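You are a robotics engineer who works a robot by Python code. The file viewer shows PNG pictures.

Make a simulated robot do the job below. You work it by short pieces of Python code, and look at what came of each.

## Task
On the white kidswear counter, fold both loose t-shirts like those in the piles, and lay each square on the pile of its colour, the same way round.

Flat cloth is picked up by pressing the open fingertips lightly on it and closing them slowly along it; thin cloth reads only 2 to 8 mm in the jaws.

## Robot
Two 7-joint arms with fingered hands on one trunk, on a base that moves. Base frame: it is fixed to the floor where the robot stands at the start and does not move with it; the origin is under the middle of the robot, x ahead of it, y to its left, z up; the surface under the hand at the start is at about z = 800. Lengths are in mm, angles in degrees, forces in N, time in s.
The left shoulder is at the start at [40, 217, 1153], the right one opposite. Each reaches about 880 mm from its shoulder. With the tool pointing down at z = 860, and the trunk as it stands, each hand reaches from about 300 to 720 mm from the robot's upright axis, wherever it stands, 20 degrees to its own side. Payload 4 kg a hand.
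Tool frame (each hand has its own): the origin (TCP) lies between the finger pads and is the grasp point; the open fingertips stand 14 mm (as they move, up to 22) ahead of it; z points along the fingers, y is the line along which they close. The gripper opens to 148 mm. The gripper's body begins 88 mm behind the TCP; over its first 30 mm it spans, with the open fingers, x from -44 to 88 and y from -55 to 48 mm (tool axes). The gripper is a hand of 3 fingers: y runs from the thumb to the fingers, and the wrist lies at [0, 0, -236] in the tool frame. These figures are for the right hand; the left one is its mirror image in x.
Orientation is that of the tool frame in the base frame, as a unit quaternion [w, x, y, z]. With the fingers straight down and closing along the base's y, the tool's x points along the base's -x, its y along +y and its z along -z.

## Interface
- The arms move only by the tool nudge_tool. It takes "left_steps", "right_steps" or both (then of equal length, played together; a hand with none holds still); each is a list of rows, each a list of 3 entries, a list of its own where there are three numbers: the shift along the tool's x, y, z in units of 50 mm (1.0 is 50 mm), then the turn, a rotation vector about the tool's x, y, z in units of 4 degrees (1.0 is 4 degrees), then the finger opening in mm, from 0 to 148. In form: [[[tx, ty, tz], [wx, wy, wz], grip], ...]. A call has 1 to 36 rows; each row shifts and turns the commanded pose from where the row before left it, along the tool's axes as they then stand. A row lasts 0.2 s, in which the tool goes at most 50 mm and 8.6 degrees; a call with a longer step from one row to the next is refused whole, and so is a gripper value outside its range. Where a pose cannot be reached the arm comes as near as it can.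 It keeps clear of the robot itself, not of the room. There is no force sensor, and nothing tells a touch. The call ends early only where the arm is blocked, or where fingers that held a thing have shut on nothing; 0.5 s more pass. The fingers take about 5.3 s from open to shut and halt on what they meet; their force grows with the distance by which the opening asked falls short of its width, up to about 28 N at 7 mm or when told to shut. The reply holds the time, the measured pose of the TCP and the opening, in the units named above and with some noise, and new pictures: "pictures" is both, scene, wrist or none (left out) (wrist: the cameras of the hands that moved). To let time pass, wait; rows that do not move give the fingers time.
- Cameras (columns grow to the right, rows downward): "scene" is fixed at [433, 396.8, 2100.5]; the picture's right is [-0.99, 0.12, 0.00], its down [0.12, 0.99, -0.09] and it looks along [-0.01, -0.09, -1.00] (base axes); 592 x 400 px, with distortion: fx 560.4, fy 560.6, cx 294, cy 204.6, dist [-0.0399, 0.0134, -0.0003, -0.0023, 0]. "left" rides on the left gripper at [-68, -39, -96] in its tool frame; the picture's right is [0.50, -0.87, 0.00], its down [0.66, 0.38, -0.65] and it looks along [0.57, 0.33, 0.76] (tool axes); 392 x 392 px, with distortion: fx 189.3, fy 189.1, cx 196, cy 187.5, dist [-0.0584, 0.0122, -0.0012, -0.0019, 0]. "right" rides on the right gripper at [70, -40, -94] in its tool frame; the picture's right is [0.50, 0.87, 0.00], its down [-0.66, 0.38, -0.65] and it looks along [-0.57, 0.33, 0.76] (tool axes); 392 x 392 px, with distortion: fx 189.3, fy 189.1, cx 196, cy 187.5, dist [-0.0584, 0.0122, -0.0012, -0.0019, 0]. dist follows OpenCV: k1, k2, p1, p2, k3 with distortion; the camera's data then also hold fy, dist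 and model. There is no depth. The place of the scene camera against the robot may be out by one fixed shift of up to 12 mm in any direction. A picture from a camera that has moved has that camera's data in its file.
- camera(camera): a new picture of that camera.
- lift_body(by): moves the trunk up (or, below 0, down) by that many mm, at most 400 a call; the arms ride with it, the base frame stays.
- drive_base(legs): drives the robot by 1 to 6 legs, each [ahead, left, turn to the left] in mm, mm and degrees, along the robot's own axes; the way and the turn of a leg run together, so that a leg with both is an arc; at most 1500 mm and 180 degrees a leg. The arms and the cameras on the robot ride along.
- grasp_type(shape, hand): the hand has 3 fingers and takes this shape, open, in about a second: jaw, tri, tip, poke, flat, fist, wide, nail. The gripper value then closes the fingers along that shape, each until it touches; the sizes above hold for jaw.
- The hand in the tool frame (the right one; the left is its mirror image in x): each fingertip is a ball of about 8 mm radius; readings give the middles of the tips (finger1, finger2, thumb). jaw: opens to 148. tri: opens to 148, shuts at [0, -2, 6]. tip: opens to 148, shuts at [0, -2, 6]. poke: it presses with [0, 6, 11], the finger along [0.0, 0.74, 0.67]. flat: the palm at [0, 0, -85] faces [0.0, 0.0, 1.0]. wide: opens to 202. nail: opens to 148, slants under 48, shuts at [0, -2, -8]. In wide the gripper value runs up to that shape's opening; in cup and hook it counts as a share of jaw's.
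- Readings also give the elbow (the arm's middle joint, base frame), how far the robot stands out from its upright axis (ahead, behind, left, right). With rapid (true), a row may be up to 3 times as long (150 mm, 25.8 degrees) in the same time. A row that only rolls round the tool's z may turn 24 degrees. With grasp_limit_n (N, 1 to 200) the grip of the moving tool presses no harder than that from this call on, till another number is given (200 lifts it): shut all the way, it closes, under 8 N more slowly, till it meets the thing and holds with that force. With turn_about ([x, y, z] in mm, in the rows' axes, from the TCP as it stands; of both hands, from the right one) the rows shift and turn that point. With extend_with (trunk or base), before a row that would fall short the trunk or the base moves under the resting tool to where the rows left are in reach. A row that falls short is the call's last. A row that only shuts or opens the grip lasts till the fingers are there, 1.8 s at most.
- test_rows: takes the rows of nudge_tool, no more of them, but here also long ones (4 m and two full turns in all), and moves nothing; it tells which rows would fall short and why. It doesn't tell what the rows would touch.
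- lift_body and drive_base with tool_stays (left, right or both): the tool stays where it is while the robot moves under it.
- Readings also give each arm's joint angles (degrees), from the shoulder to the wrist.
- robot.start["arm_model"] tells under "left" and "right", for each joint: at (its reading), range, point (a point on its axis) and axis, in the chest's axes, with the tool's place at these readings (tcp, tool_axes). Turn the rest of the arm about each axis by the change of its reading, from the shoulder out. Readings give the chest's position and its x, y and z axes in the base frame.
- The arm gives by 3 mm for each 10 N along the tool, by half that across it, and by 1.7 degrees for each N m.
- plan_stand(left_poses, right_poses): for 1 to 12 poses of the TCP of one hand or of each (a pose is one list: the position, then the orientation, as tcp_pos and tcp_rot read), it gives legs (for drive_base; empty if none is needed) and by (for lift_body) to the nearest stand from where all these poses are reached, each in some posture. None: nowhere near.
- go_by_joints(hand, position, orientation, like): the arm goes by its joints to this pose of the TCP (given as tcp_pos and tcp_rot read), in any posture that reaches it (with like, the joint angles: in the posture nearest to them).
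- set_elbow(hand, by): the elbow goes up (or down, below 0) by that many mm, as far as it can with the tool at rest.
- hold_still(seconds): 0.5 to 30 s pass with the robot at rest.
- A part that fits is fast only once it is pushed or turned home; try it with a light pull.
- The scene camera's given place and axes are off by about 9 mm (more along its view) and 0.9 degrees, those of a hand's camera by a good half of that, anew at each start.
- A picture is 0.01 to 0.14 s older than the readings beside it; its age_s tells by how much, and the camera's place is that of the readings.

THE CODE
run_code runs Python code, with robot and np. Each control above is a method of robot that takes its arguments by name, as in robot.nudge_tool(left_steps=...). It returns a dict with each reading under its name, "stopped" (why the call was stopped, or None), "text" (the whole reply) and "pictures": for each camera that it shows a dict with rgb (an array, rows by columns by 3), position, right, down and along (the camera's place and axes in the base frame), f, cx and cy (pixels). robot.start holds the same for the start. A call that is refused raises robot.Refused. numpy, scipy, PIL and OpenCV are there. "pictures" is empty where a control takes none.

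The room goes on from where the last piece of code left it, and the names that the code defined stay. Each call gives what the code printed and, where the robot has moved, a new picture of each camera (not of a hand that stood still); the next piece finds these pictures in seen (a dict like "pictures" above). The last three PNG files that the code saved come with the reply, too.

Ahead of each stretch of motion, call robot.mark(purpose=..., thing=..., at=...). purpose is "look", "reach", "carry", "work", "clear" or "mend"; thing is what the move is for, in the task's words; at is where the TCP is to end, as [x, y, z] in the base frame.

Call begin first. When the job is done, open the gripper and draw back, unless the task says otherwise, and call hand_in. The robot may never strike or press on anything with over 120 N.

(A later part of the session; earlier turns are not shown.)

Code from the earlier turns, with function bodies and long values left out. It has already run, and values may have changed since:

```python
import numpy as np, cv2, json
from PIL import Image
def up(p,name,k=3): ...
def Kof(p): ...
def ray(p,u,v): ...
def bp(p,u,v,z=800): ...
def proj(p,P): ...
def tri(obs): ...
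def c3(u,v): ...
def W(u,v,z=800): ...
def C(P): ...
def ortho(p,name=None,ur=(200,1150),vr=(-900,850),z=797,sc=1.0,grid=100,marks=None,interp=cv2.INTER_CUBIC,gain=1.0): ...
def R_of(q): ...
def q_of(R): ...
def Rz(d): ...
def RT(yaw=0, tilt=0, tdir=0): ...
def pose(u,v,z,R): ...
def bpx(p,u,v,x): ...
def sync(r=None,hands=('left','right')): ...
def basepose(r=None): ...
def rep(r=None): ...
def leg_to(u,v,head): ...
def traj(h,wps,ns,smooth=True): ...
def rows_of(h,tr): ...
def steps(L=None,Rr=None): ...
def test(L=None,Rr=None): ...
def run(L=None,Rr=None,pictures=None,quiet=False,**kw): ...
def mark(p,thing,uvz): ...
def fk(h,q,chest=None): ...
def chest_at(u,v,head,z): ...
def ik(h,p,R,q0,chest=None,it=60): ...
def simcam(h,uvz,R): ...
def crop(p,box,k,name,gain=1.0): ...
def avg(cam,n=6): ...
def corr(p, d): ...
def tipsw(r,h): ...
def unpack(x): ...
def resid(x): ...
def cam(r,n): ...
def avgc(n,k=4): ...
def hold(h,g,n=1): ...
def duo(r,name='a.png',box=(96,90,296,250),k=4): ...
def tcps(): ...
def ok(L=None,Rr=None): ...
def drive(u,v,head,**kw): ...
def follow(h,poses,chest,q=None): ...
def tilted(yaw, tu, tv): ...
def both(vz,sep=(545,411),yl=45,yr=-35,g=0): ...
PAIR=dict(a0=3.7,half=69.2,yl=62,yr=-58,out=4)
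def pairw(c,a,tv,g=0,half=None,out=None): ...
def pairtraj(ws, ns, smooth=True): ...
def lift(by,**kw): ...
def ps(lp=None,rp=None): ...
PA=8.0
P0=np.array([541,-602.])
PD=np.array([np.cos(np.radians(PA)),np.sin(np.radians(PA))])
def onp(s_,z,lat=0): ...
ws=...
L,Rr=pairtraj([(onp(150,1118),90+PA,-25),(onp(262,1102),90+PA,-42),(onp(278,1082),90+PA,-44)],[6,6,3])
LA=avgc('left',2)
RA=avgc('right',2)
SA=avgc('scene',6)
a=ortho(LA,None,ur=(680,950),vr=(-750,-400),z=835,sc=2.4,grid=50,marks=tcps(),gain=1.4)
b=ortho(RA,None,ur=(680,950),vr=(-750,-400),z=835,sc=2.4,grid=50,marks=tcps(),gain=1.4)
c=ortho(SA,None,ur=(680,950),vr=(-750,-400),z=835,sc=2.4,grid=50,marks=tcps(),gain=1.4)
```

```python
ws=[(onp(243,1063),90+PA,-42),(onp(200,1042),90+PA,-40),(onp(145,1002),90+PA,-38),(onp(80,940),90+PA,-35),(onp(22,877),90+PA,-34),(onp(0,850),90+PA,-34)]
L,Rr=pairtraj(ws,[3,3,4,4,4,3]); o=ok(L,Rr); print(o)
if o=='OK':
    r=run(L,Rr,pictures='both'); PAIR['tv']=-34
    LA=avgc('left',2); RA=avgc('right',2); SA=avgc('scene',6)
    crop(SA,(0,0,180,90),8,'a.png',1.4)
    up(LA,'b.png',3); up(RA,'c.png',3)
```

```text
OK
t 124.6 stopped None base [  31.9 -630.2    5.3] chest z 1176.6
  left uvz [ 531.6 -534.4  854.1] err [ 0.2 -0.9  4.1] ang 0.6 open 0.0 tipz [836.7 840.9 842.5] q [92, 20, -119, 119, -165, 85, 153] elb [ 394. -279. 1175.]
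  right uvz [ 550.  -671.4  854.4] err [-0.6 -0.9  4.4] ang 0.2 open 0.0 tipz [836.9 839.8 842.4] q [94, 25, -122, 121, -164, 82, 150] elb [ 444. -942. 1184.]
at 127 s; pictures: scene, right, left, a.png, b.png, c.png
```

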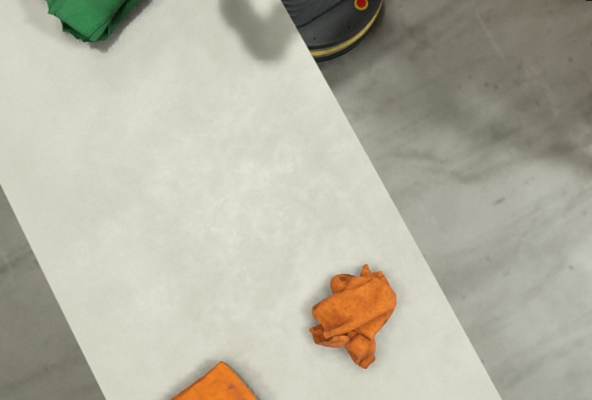

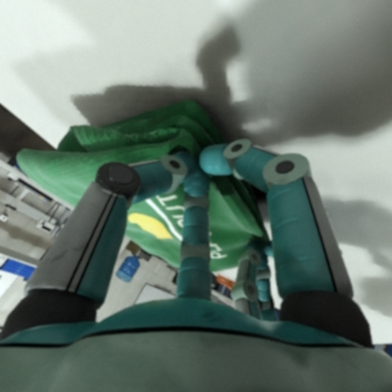

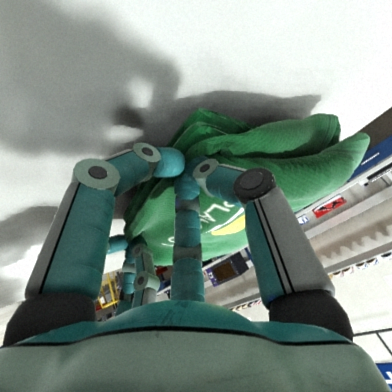

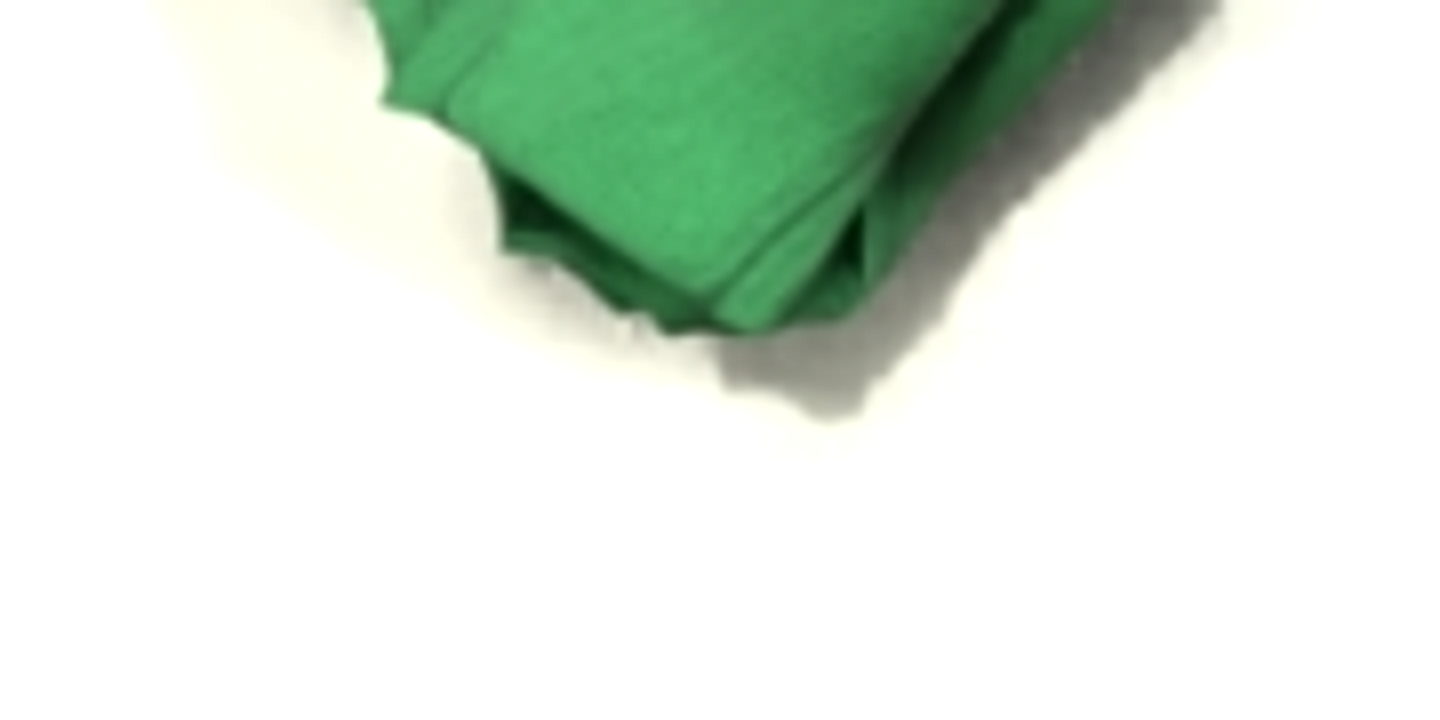

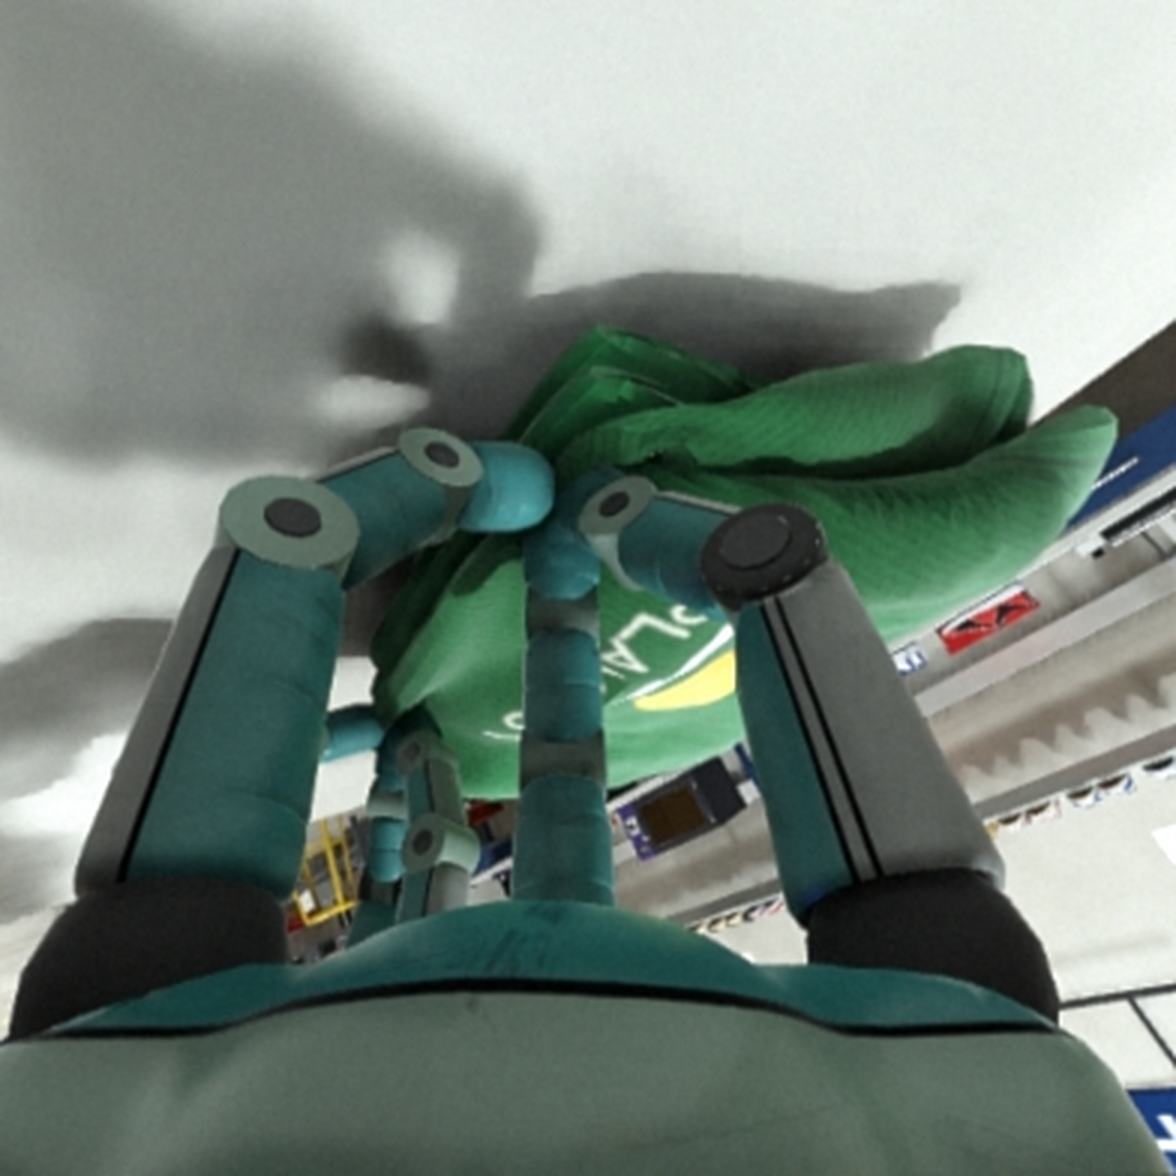

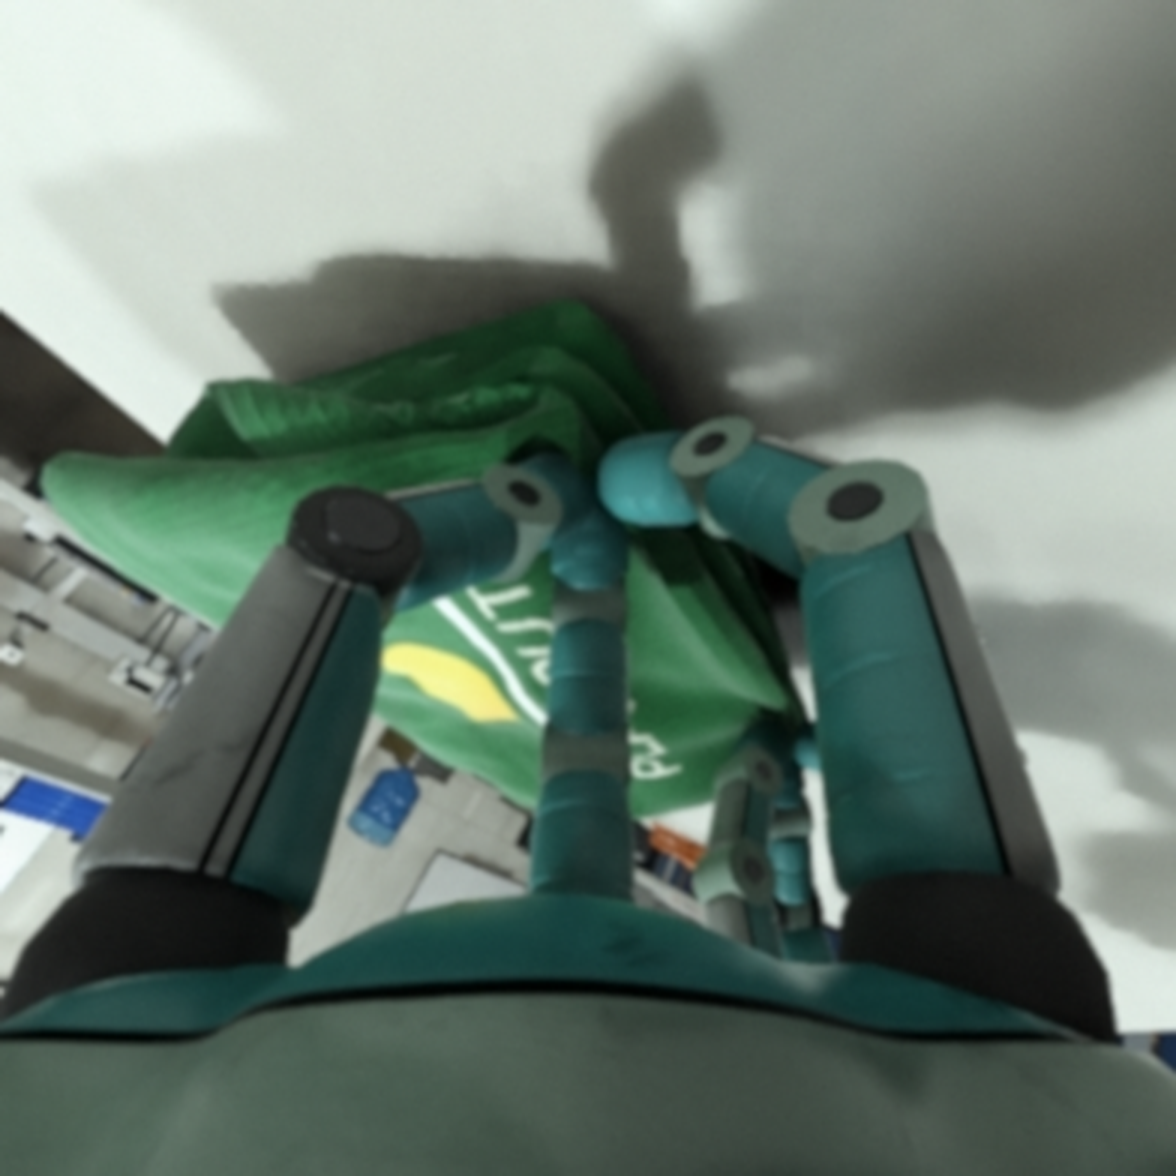

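```python
pile_outline=[(777,-514),(752,-479),(640,-492),(538,-510),(541,-602),(565,-698),(660,-688),(777,-670),(793,-620)]
for a in [(385,102),(770,332),(715,312),(845,320),(503,250)]:
    print(a,[C(bp(SA,a[0]/8-0.44,a[1]/8-0.44,z)).round()[:2].tolist() for z in (830,850,870)])
X,res=tri([(SA,770/8-.44,332/8-.44),(LA,*c3(1112,415))]); print('L shoulder',C(X).round(),res)
X,res=tri([(SA,845/8-.44,320/8-.44),(LA,*c3(1020,352))]); print('L hem',C(X).round(),res)
for z in (840,850,860): print(z,C(bp(RA,*c3(45,468),z)).round(),C(bp(RA,*c3(210,385),z)).round())
print(C(RA['position']))
for u in (700,720,740,760):
    d=C(ray(RA,*c3(45,468))); o=C(RA['position']); print((o+d*(u-o[0])/d[0]).round())
_=ortho(SA,'a.png',ur=(550,850),vr=(-650,-380),z=855,sc=3.5,grid=50,marks=pile_outline,gain=1.4)
```

```text
(385, 102) [[788.0, -569.0], [785.0, -557.0], [781.0, -545.0]]
(770, 332) [[720.0, -450.0], [717.0, -440.0], [714.0, -429.0]]
(715, 312) [[731.0, -464.0], [728.0, -453.0], [725.0, -442.0]]
(845, 320) [[699.0, -443.0], [696.0, -432.0], [694.0, -422.0]]
(503, 250) [[778.0, -511.0], [774.0, -500.0], [770.0, -488.0]]
L shoulder [ 714. -431.  874.] [np.float64(2.846411296867039), np.float64(2.846411296867016)]
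L hem [ 698. -439.  839.] [np.float64(1.0944021562314548), np.float64(1.0944021562315067)]
840 [1590. -648.  840.] [ 707. -713.  840.]
850 [1425. -663.  850.] [ 673. -718.  850.]
860 [1260. -677.  860.] [ 639. -723.  860.]
[ 475.31344187 -747.25497807  907.61411768]
[ 700. -727.  894.]
[ 720. -725.  893.]
[ 740. -724.  892.]
[ 760. -722.  890.]
at 127 s; pictures: a.png
```

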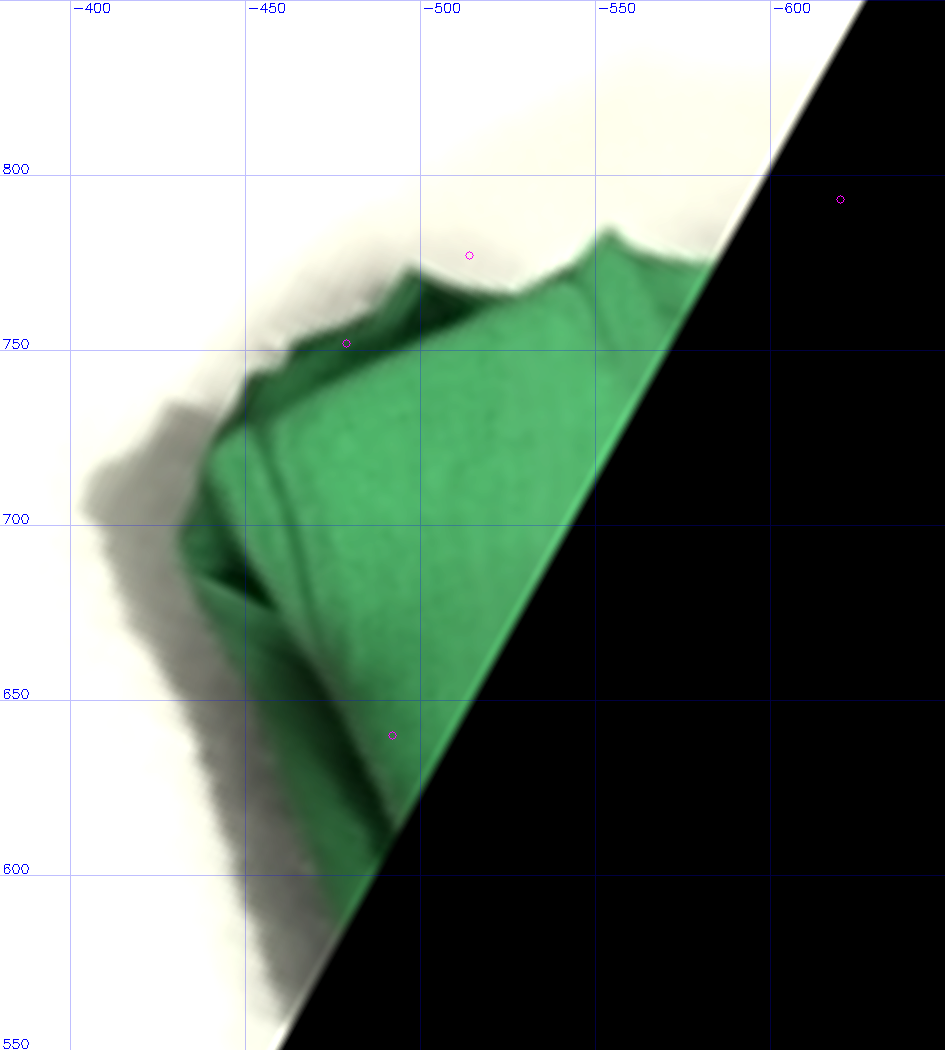

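```python
mark('mend','green t-shirt, unrolled sides',(670,40,840))
ws=[(onp(22,880),90+PA,-33),(onp(75,955),90+PA,-30),(onp(125,1040),90+PA,-24),(onp(120,1112),90+PA,-16),((470,-585,1122),95.3,-4)]
L,Rr=pairtraj(ws,[2,4,4,4,7]); o=ok(L,Rr); print(o)
if o=='OK':
    r=run(L,Rr,pictures='both'); PAIR['tv']=-4
```

```text
OK
t 132.9 stopped None base [  31.9 -630.2    5.3] chest z 1175.7
  left uvz [ 463.3 -516.5 1122.2] err [-0.3 -0.4  0.2] ang 0.1 open 0.0 tipz [1109.9 1106.9 1108.8] q [121, 27, -98, 106, -96, 101, 104] elb [ 329. -245. 1350.]
  right uvz [ 476.1 -655.5 1122.4] err [-0.3 -1.6  0.4] ang 0.1 open 0.0 tipz [1110.5 1106.3 1108.6] q [124, 26, -101, 106, -93, 98, 109] elb [ 390. -944. 1362.]
at 133 s; pictures: scene, right, left
```

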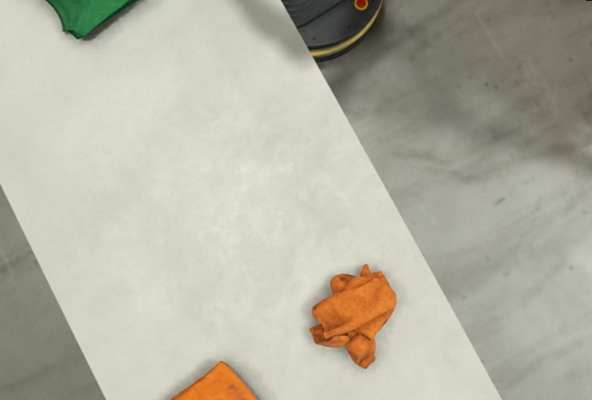

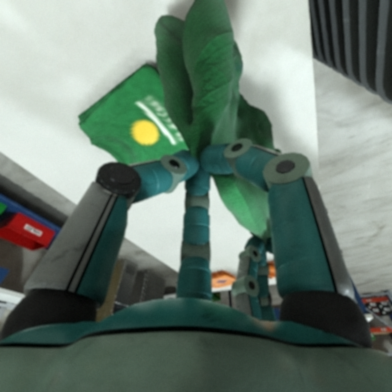

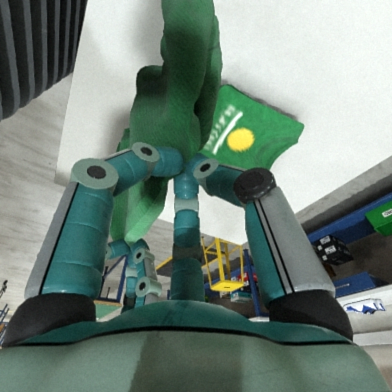

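```python
r=drive(28,-10,0)
SA=avgc('scene',3); crop(SA,(130,50,400,330),4,'a.png',1.3)
```

```text
t 139.9 stopped None base [ 38.3 -11.7  -0.5] chest z 1175.7
  left uvz [ 474.1   58.7 1121.9] err [0. 0. 0.] ang 0.0 open 0.0 tipz [1109.6 1106.6 1108.5] q [121, 27, -98, 106, -96, 101, 104] elb [ 370.  341. 1350.]
  right uvz [ 471.9  -80.7 1122.9] err [0. 0. 0.] ang 0.0 open 0.0 tipz [1111.  1106.8 1109.1] q [124, 26, -101, 106, -93, 98, 109] elb [ 356. -361. 1362.]
at 141 s; pictures: scene, right, left, a.png
```

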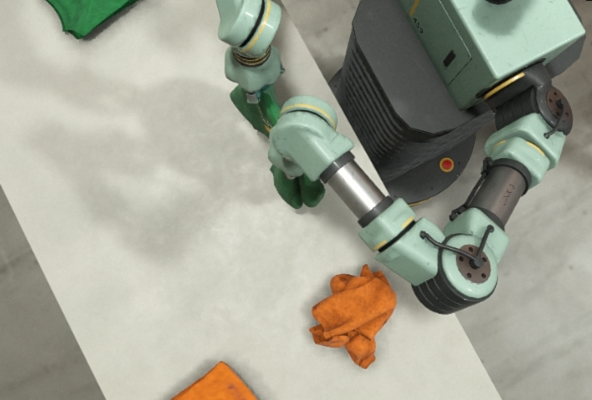

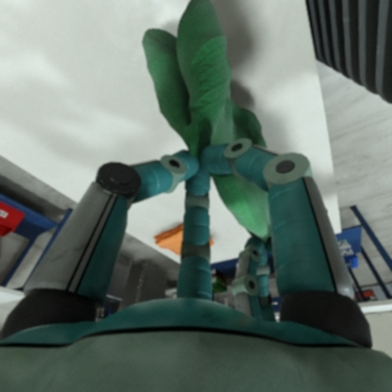

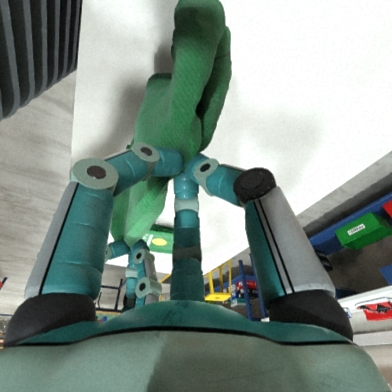

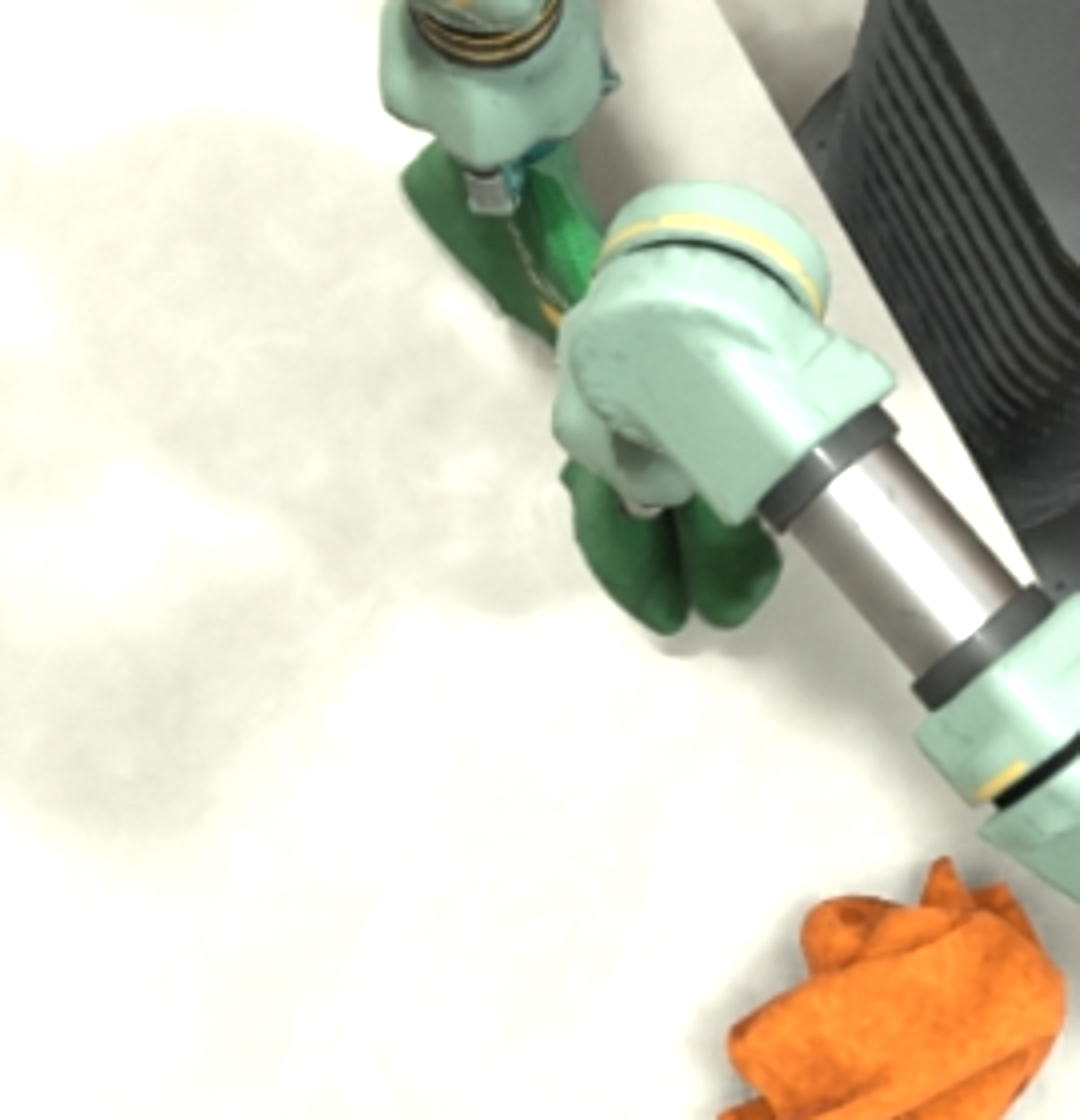

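```python
ws=[((405,-10,1078),90,2),((425,-10,1050),90,3),((475,-10,1020),90,3),((550,-10,960),90,0),((625,-10,888),90,-5),((675,-10,836),90,-10)]
L,Rr=pairtraj(ws,[4,2,3,4,4,4]); o=ok(L,Rr); print(o)
if o=='OK':
    r=run(L,Rr,pictures='both'); PAIR['tv']=-10
    ws=[((679,-10,836),90,-10,34),((690,-10,890),90,-14,44)]
    L,Rr=pairtraj(ws,[6,3],smooth=False); o=ok(L,Rr); print(o)
    if o=='OK':
        r=run(L,Rr,pictures='both')
        SA=avgc('scene',3)
        _=ortho(SA,'a.png',ur=(300,800),vr=(-300,300),z=830,sc=2.2,grid=50,marks=tcps(),gain=1.2)
```

```text
OK
t 146.0 stopped None base [ 38.3 -11.7  -0.5] chest z 1175.7
  left uvz [676.1  57.8 835.6] err [ 1.1 -1.4 -0.4] ang 0.4 open 0.0 tipz [821.8 820.5 822.5] q [87, 14, -107, 64, -111, 74, 90] elb [ 437.  264. 1151.]
  right uvz [675.7 -79.4 835.9] err [ 0.7 -0.2 -0.1] ang 0.2 open 0.0 tipz [822.6 819.9 822.3] q [89, 11, -111, 62, -108, 73, 93] elb [ 433. -273. 1158.]
OK
t 150.0 stopped None base [ 38.3 -11.7  -0.5] chest z 1175.7
  left uvz [690.7  58.  890.1] err [ 0.7 -1.2  0.1] ang 0.2 open 41.1 tipz [868.8 882.  878. ] q [92, 16, -106, 68, -112, 75, 92] elb [ 437.  273. 1184.]
  right uvz [691.4 -80.2 889.7] err [ 1.4 -1.  -0.3] ang 0.2 open 42.6 tipz [869.3 880.3 877.6] q [94, 12, -110, 65, -109, 74, 95] elb [ 432. -280. 1192.]
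at 150 s; pictures: scene, right, left, a.png
```

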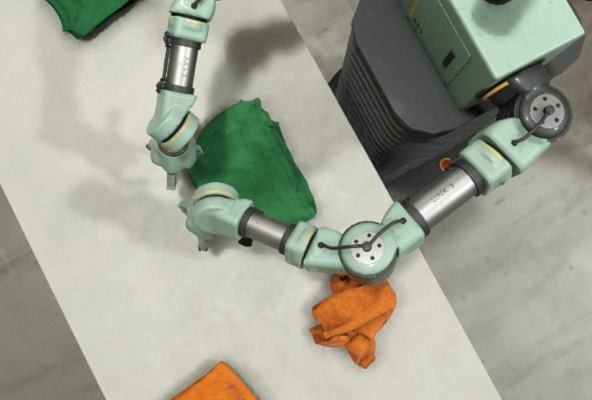

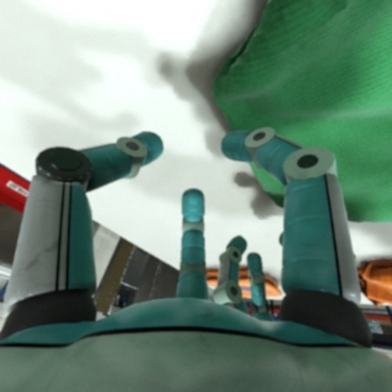

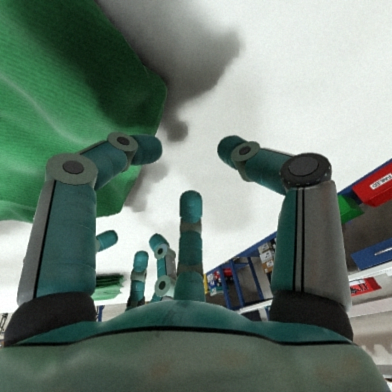

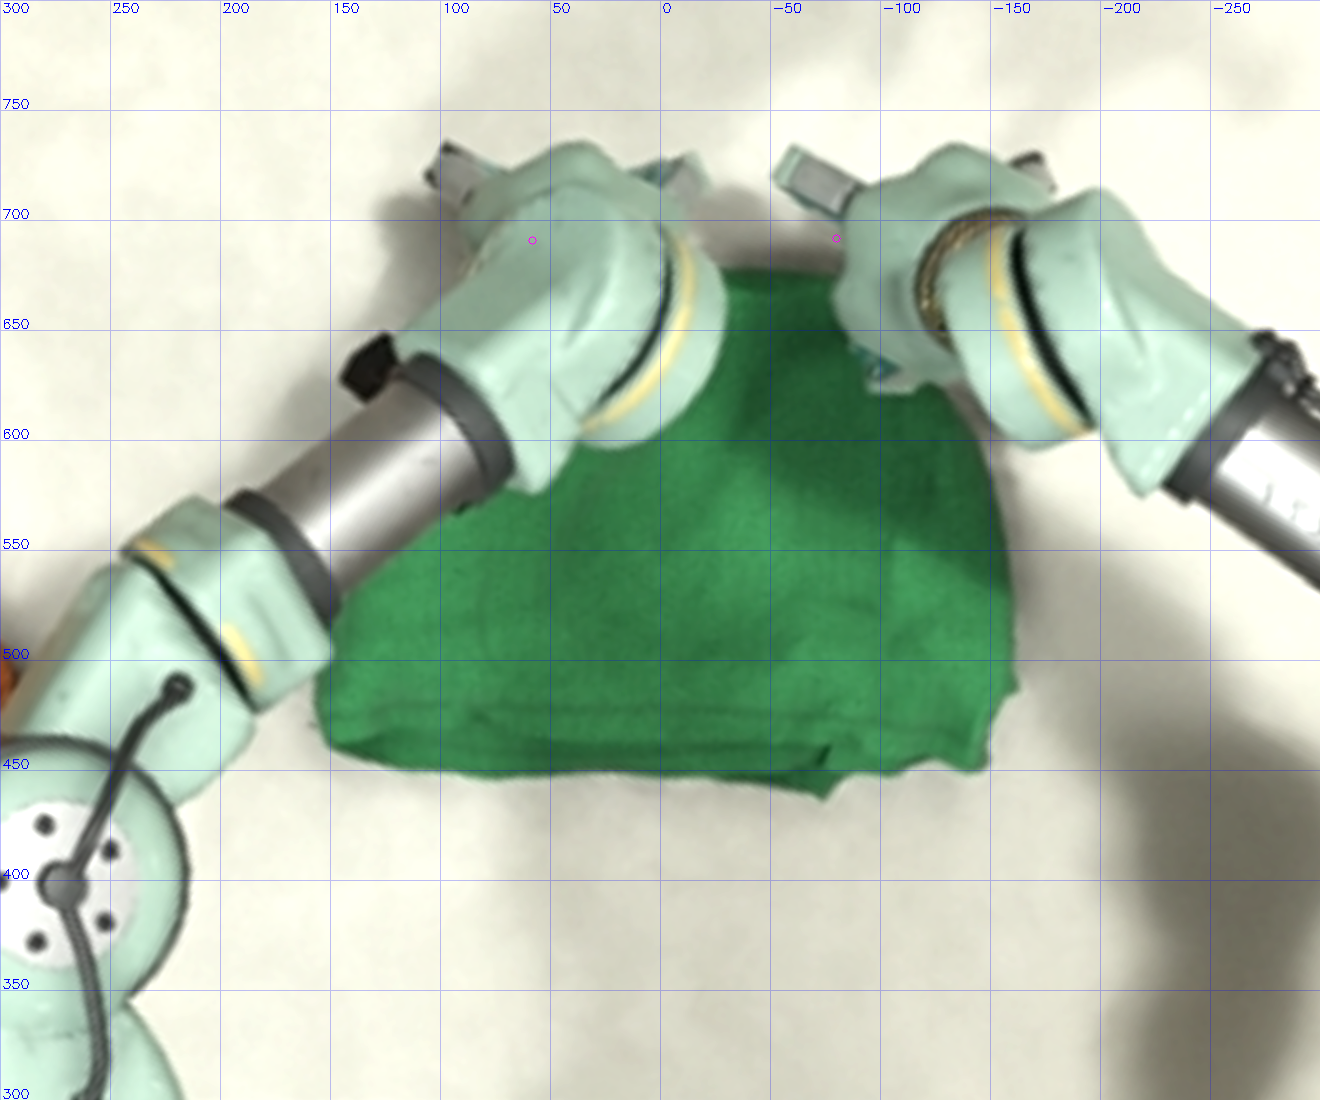

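```python
mark('mend','green t-shirt, hem corners',(470,138,840))
L=traj('left',[((470,145,905),RT(105,0),44)],[8])
Rr=traj('right',[((465,-145,905),RT(75,0),44)],[8])
o=ok(L,Rr); print(o)
if o=='OK':
    r=run(L,Rr,pictures='both')
    LA=avgc('left',3); RA=avgc('right',3); SA=avgc('scene',3)
    crop(LA,(60,40,332,280),5,'a.png',1.3); crop(RA,(60,40,332,280),5,'b.png',1.2)
```

```text
OK
t 152.5 stopped None base [ 38.3 -11.7  -0.5] chest z 1175.7
  left uvz [470.6 143.8 905. ] err [ 0.6 -1.2  0. ] ang 0.1 open 41.2 tipz [890.8 891.1 891.2] q [104, 35, -116, 117, -111, 82, 70] elb [ 386.  393. 1240.]
  right uvz [ 465.9 -145.9  905. ] err [ 0.9 -0.9  0. ] ang 0.1 open 42.6 tipz [891.7 890.2 890.6] q [106, 30, -118, 116, -108, 78, 73] elb [ 387. -392. 1253.]
at 153 s; pictures: scene, right, left, a.png, b.png
```

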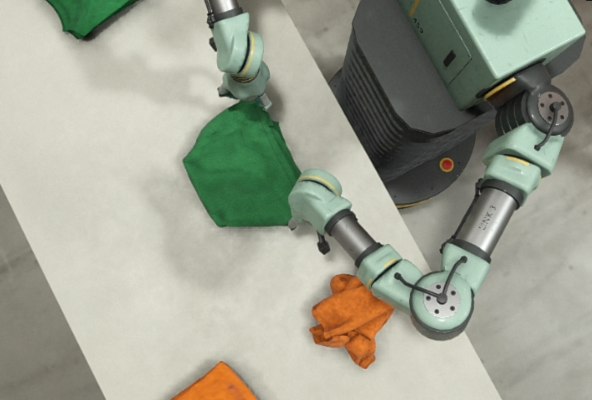

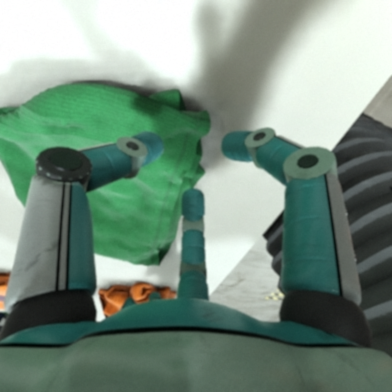

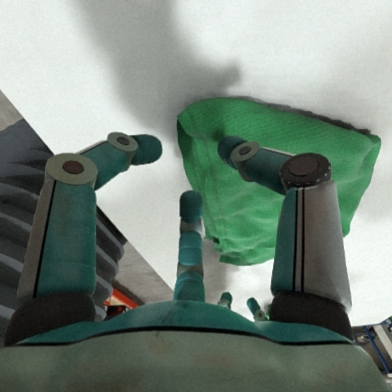

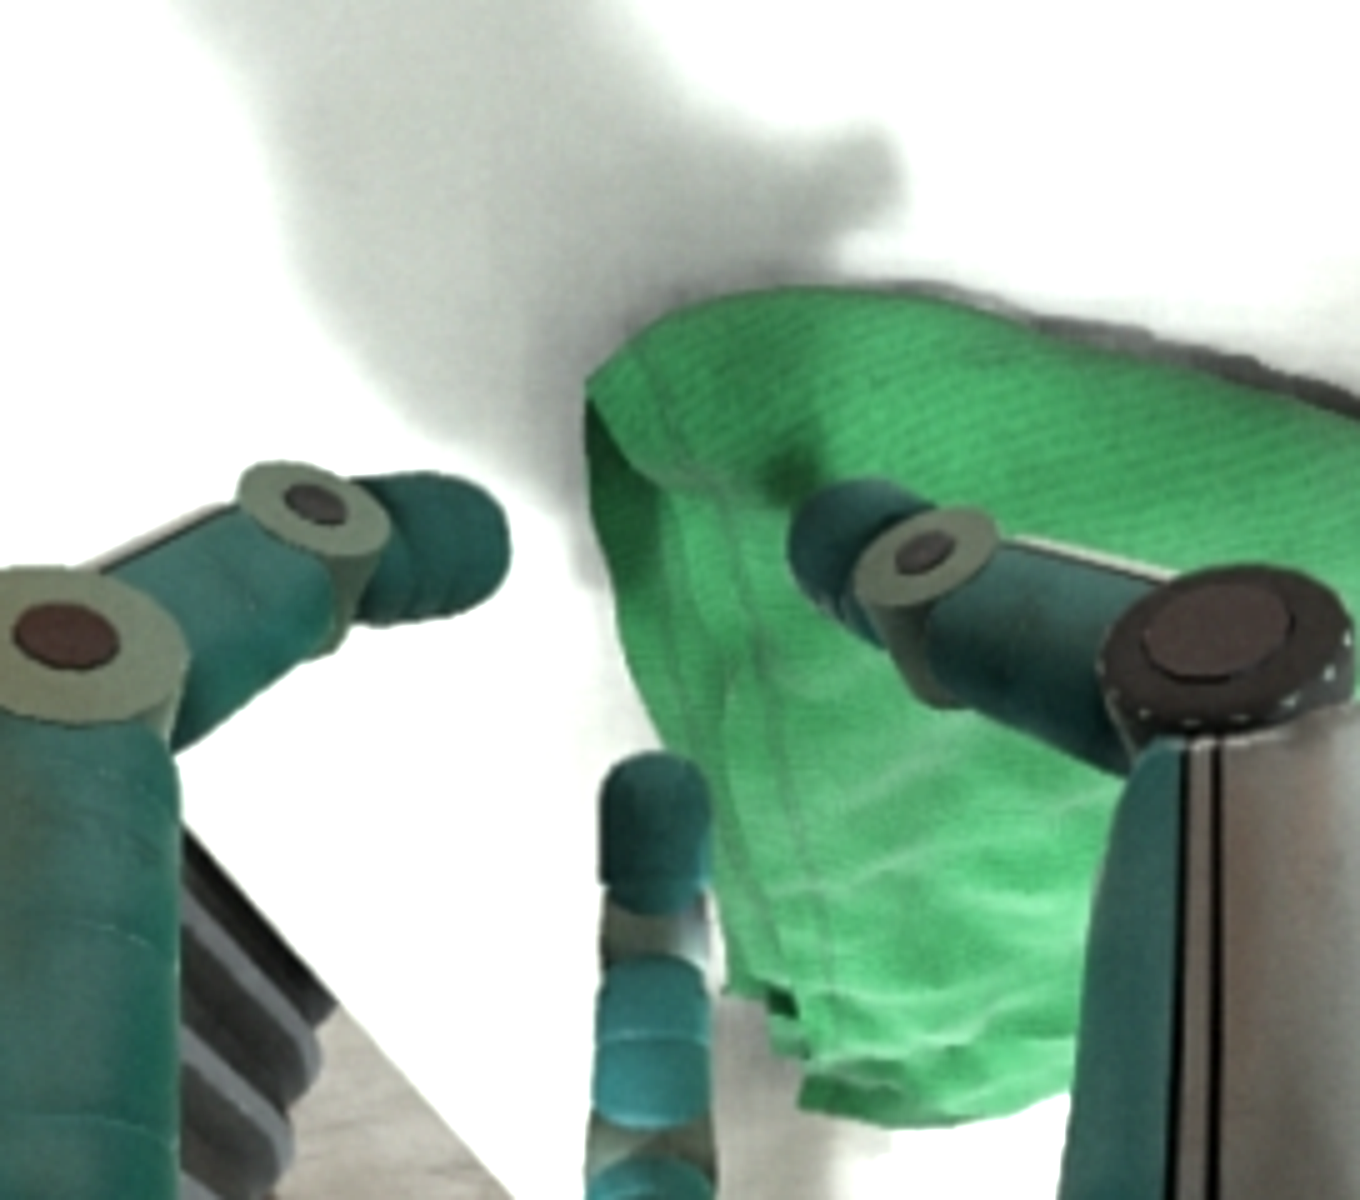

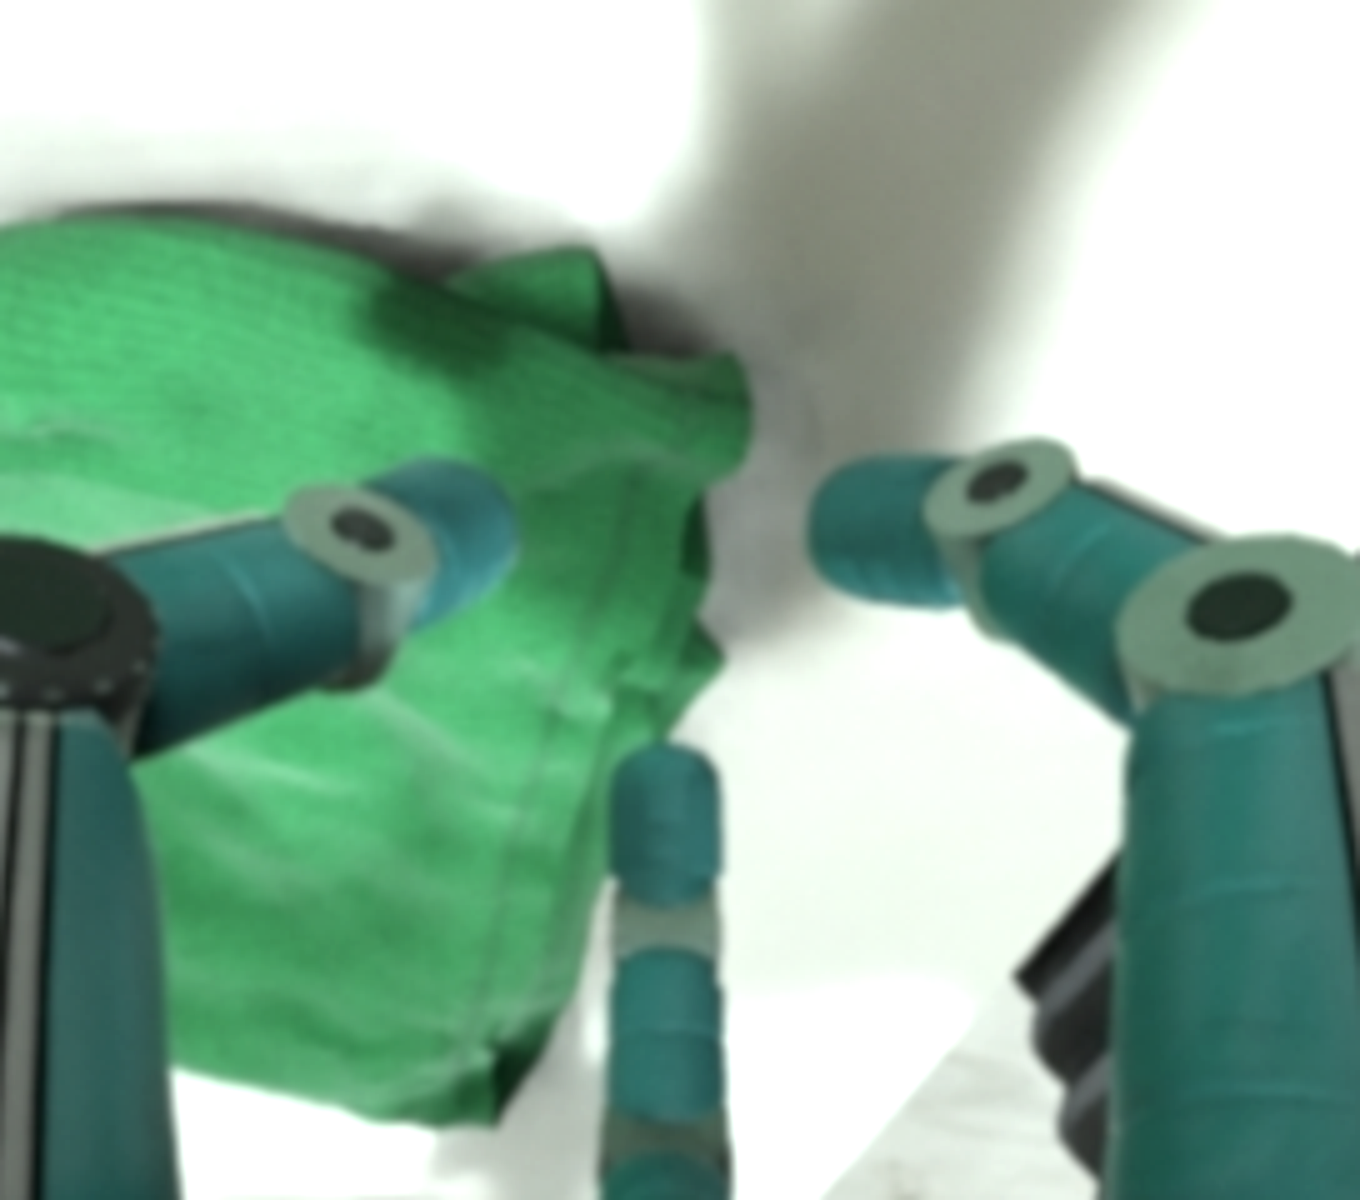

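```python
def cp(x,y,box=(60,40),k=5): return (box[0]+(x+.5)/k-.5,box[1]+(y+.5)/k-.5)
for n,o in {'Lcorner':[(LA,587,385),(RA,497,1125)],'Rcorner':[(RA,748,410),(LA,803,1105)],'collar':[(RA,724,662),(LA,724,990)],'Ledge':[(LA,650,478),(RA,497,1055)],'notch':[(RA,615,690),(LA,795,1000)]}.items():
    X,res=tri([(p,*cp(u,v)) for p,u,v in o]); print(n,C(X).round(),np.round(res,1))
a=ortho(LA,None,ur=(400,600),vr=(-200,200),z=825,sc=3.5,grid=50,gain=1.3); b=ortho(RA,None,ur=(400,600),vr=(-200,200),z=825,sc=3.5,grid=50,gain=1.2)
Image.fromarray(np.vstack([a,b])).save('a.png')
_=ortho(SA,'b.png',ur=(400,700),vr=(-200,200),z=825,sc=3.5,grid=50,gain=1.5)
```

```text
Lcorner [461. 154. 817.] [2.3 2.3]
Rcorner [ 450. -148.  810.] [1.8 1.8]
collar [434. -77. 798.] [1.7 1.7]
Ledge [466. 126. 803.] [3. 3.]
notch [461. -71. 811.] [2.1 2.1]
at 153 s; pictures: a.png, b.png
```

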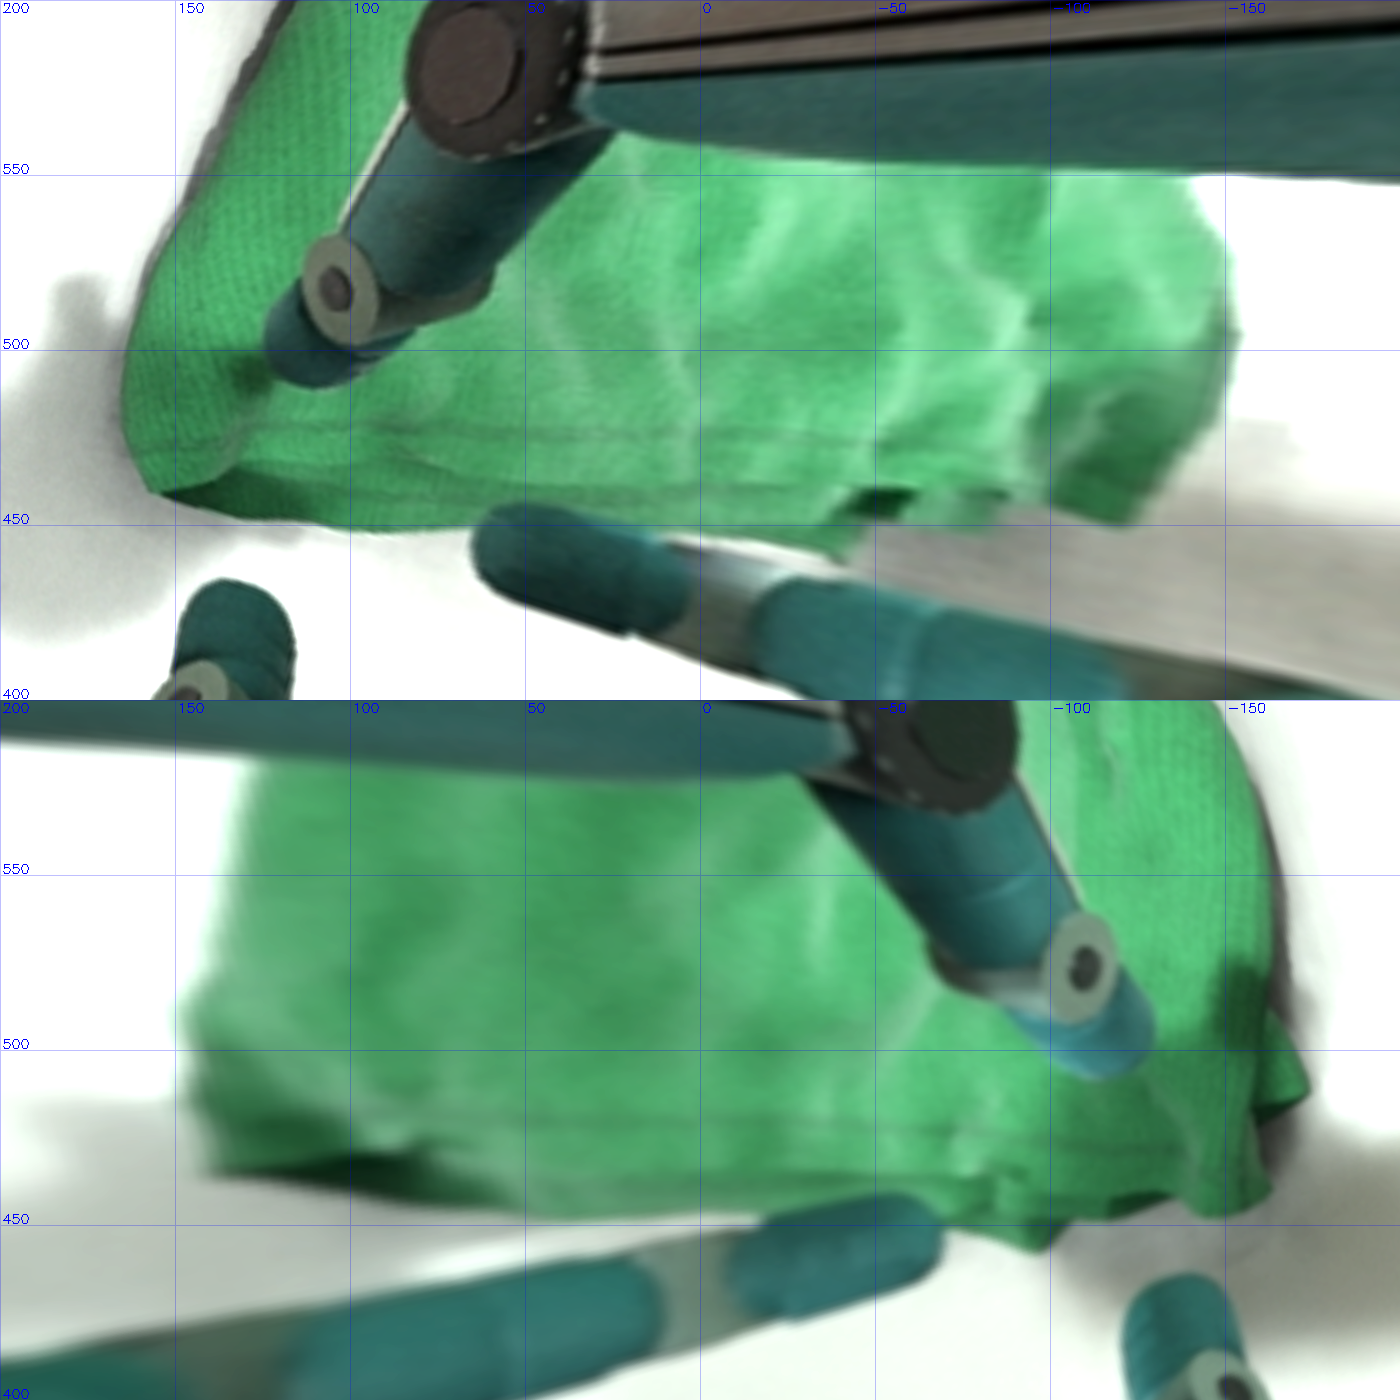

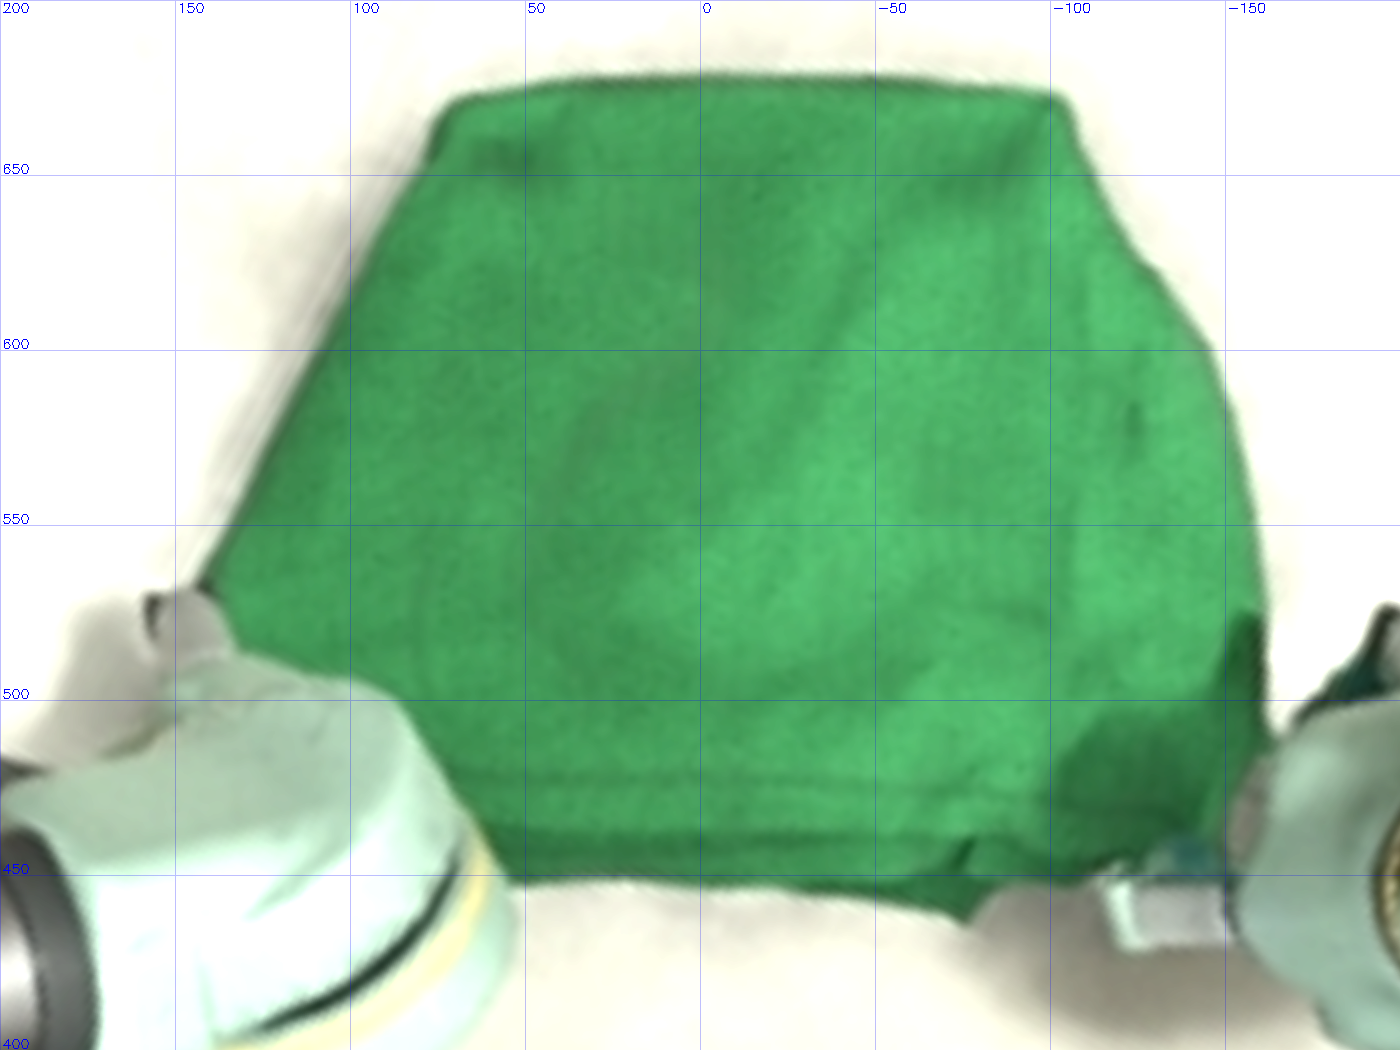

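```python
L=traj('left',[((467,147,840),None,38),((467,147,820),None,38)],[3,2])
Rr=traj('right',[((458,-143,840),None,38),((458,-143,818.5),None,38)],[3,2])
r=run(L,Rr,pictures='wrist',quiet=True); duo(r,'a.png')
r=run(hold('left',0,2),hold('right',0,2),pictures='wrist'); duo(r,'b.png')
L=traj('left',[((480,145,880),None,0)],[4]); Rr=traj('right',[((473,-142,880),None,0)],[4])
r=run(L,Rr,pictures='both')
```

```text
t 156.4 stopped None base [ 38.3 -11.7  -0.5] chest z 1176.4
  left uvz [468.3 145.3 820.2] err [ 1.3 -1.7  0.2] ang 0.2 open 0.0 tipz [804.8 804.  805.1] q [94, 34, -120, 113, -119, 75, 76] elb [ 398.  384. 1187.]
  right uvz [ 458.6 -143.6  819.5] err [ 0.6 -0.6  1. ] ang 0.2 open 0.0 tipz [804.9 802.3 804.7] q [96, 28, -122, 113, -117, 71, 80] elb [ 401. -380. 1197.]
t 158.6 stopped None base [ 38.3 -11.7  -0.5] chest z 1176.4
  left uvz [481.6 143.3 879.9] err [ 1.6 -1.7 -0.1] ang 0.2 open 0.0 tipz [864.5 863.7 864.8] q [101, 34, -117, 114, -113, 80, 70] elb [ 392.  388. 1225.]
  right uvz [ 474.6 -143.1  879.9] err [ 1.6 -1.1 -0.1] ang 0.1 open 0.0 tipz [865.3 862.7 865.1] q [103, 29, -119, 113, -110, 76, 73] elb [ 394. -385. 1237.]
at 159 s; pictures: scene, right, left, a.png, b.png
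```

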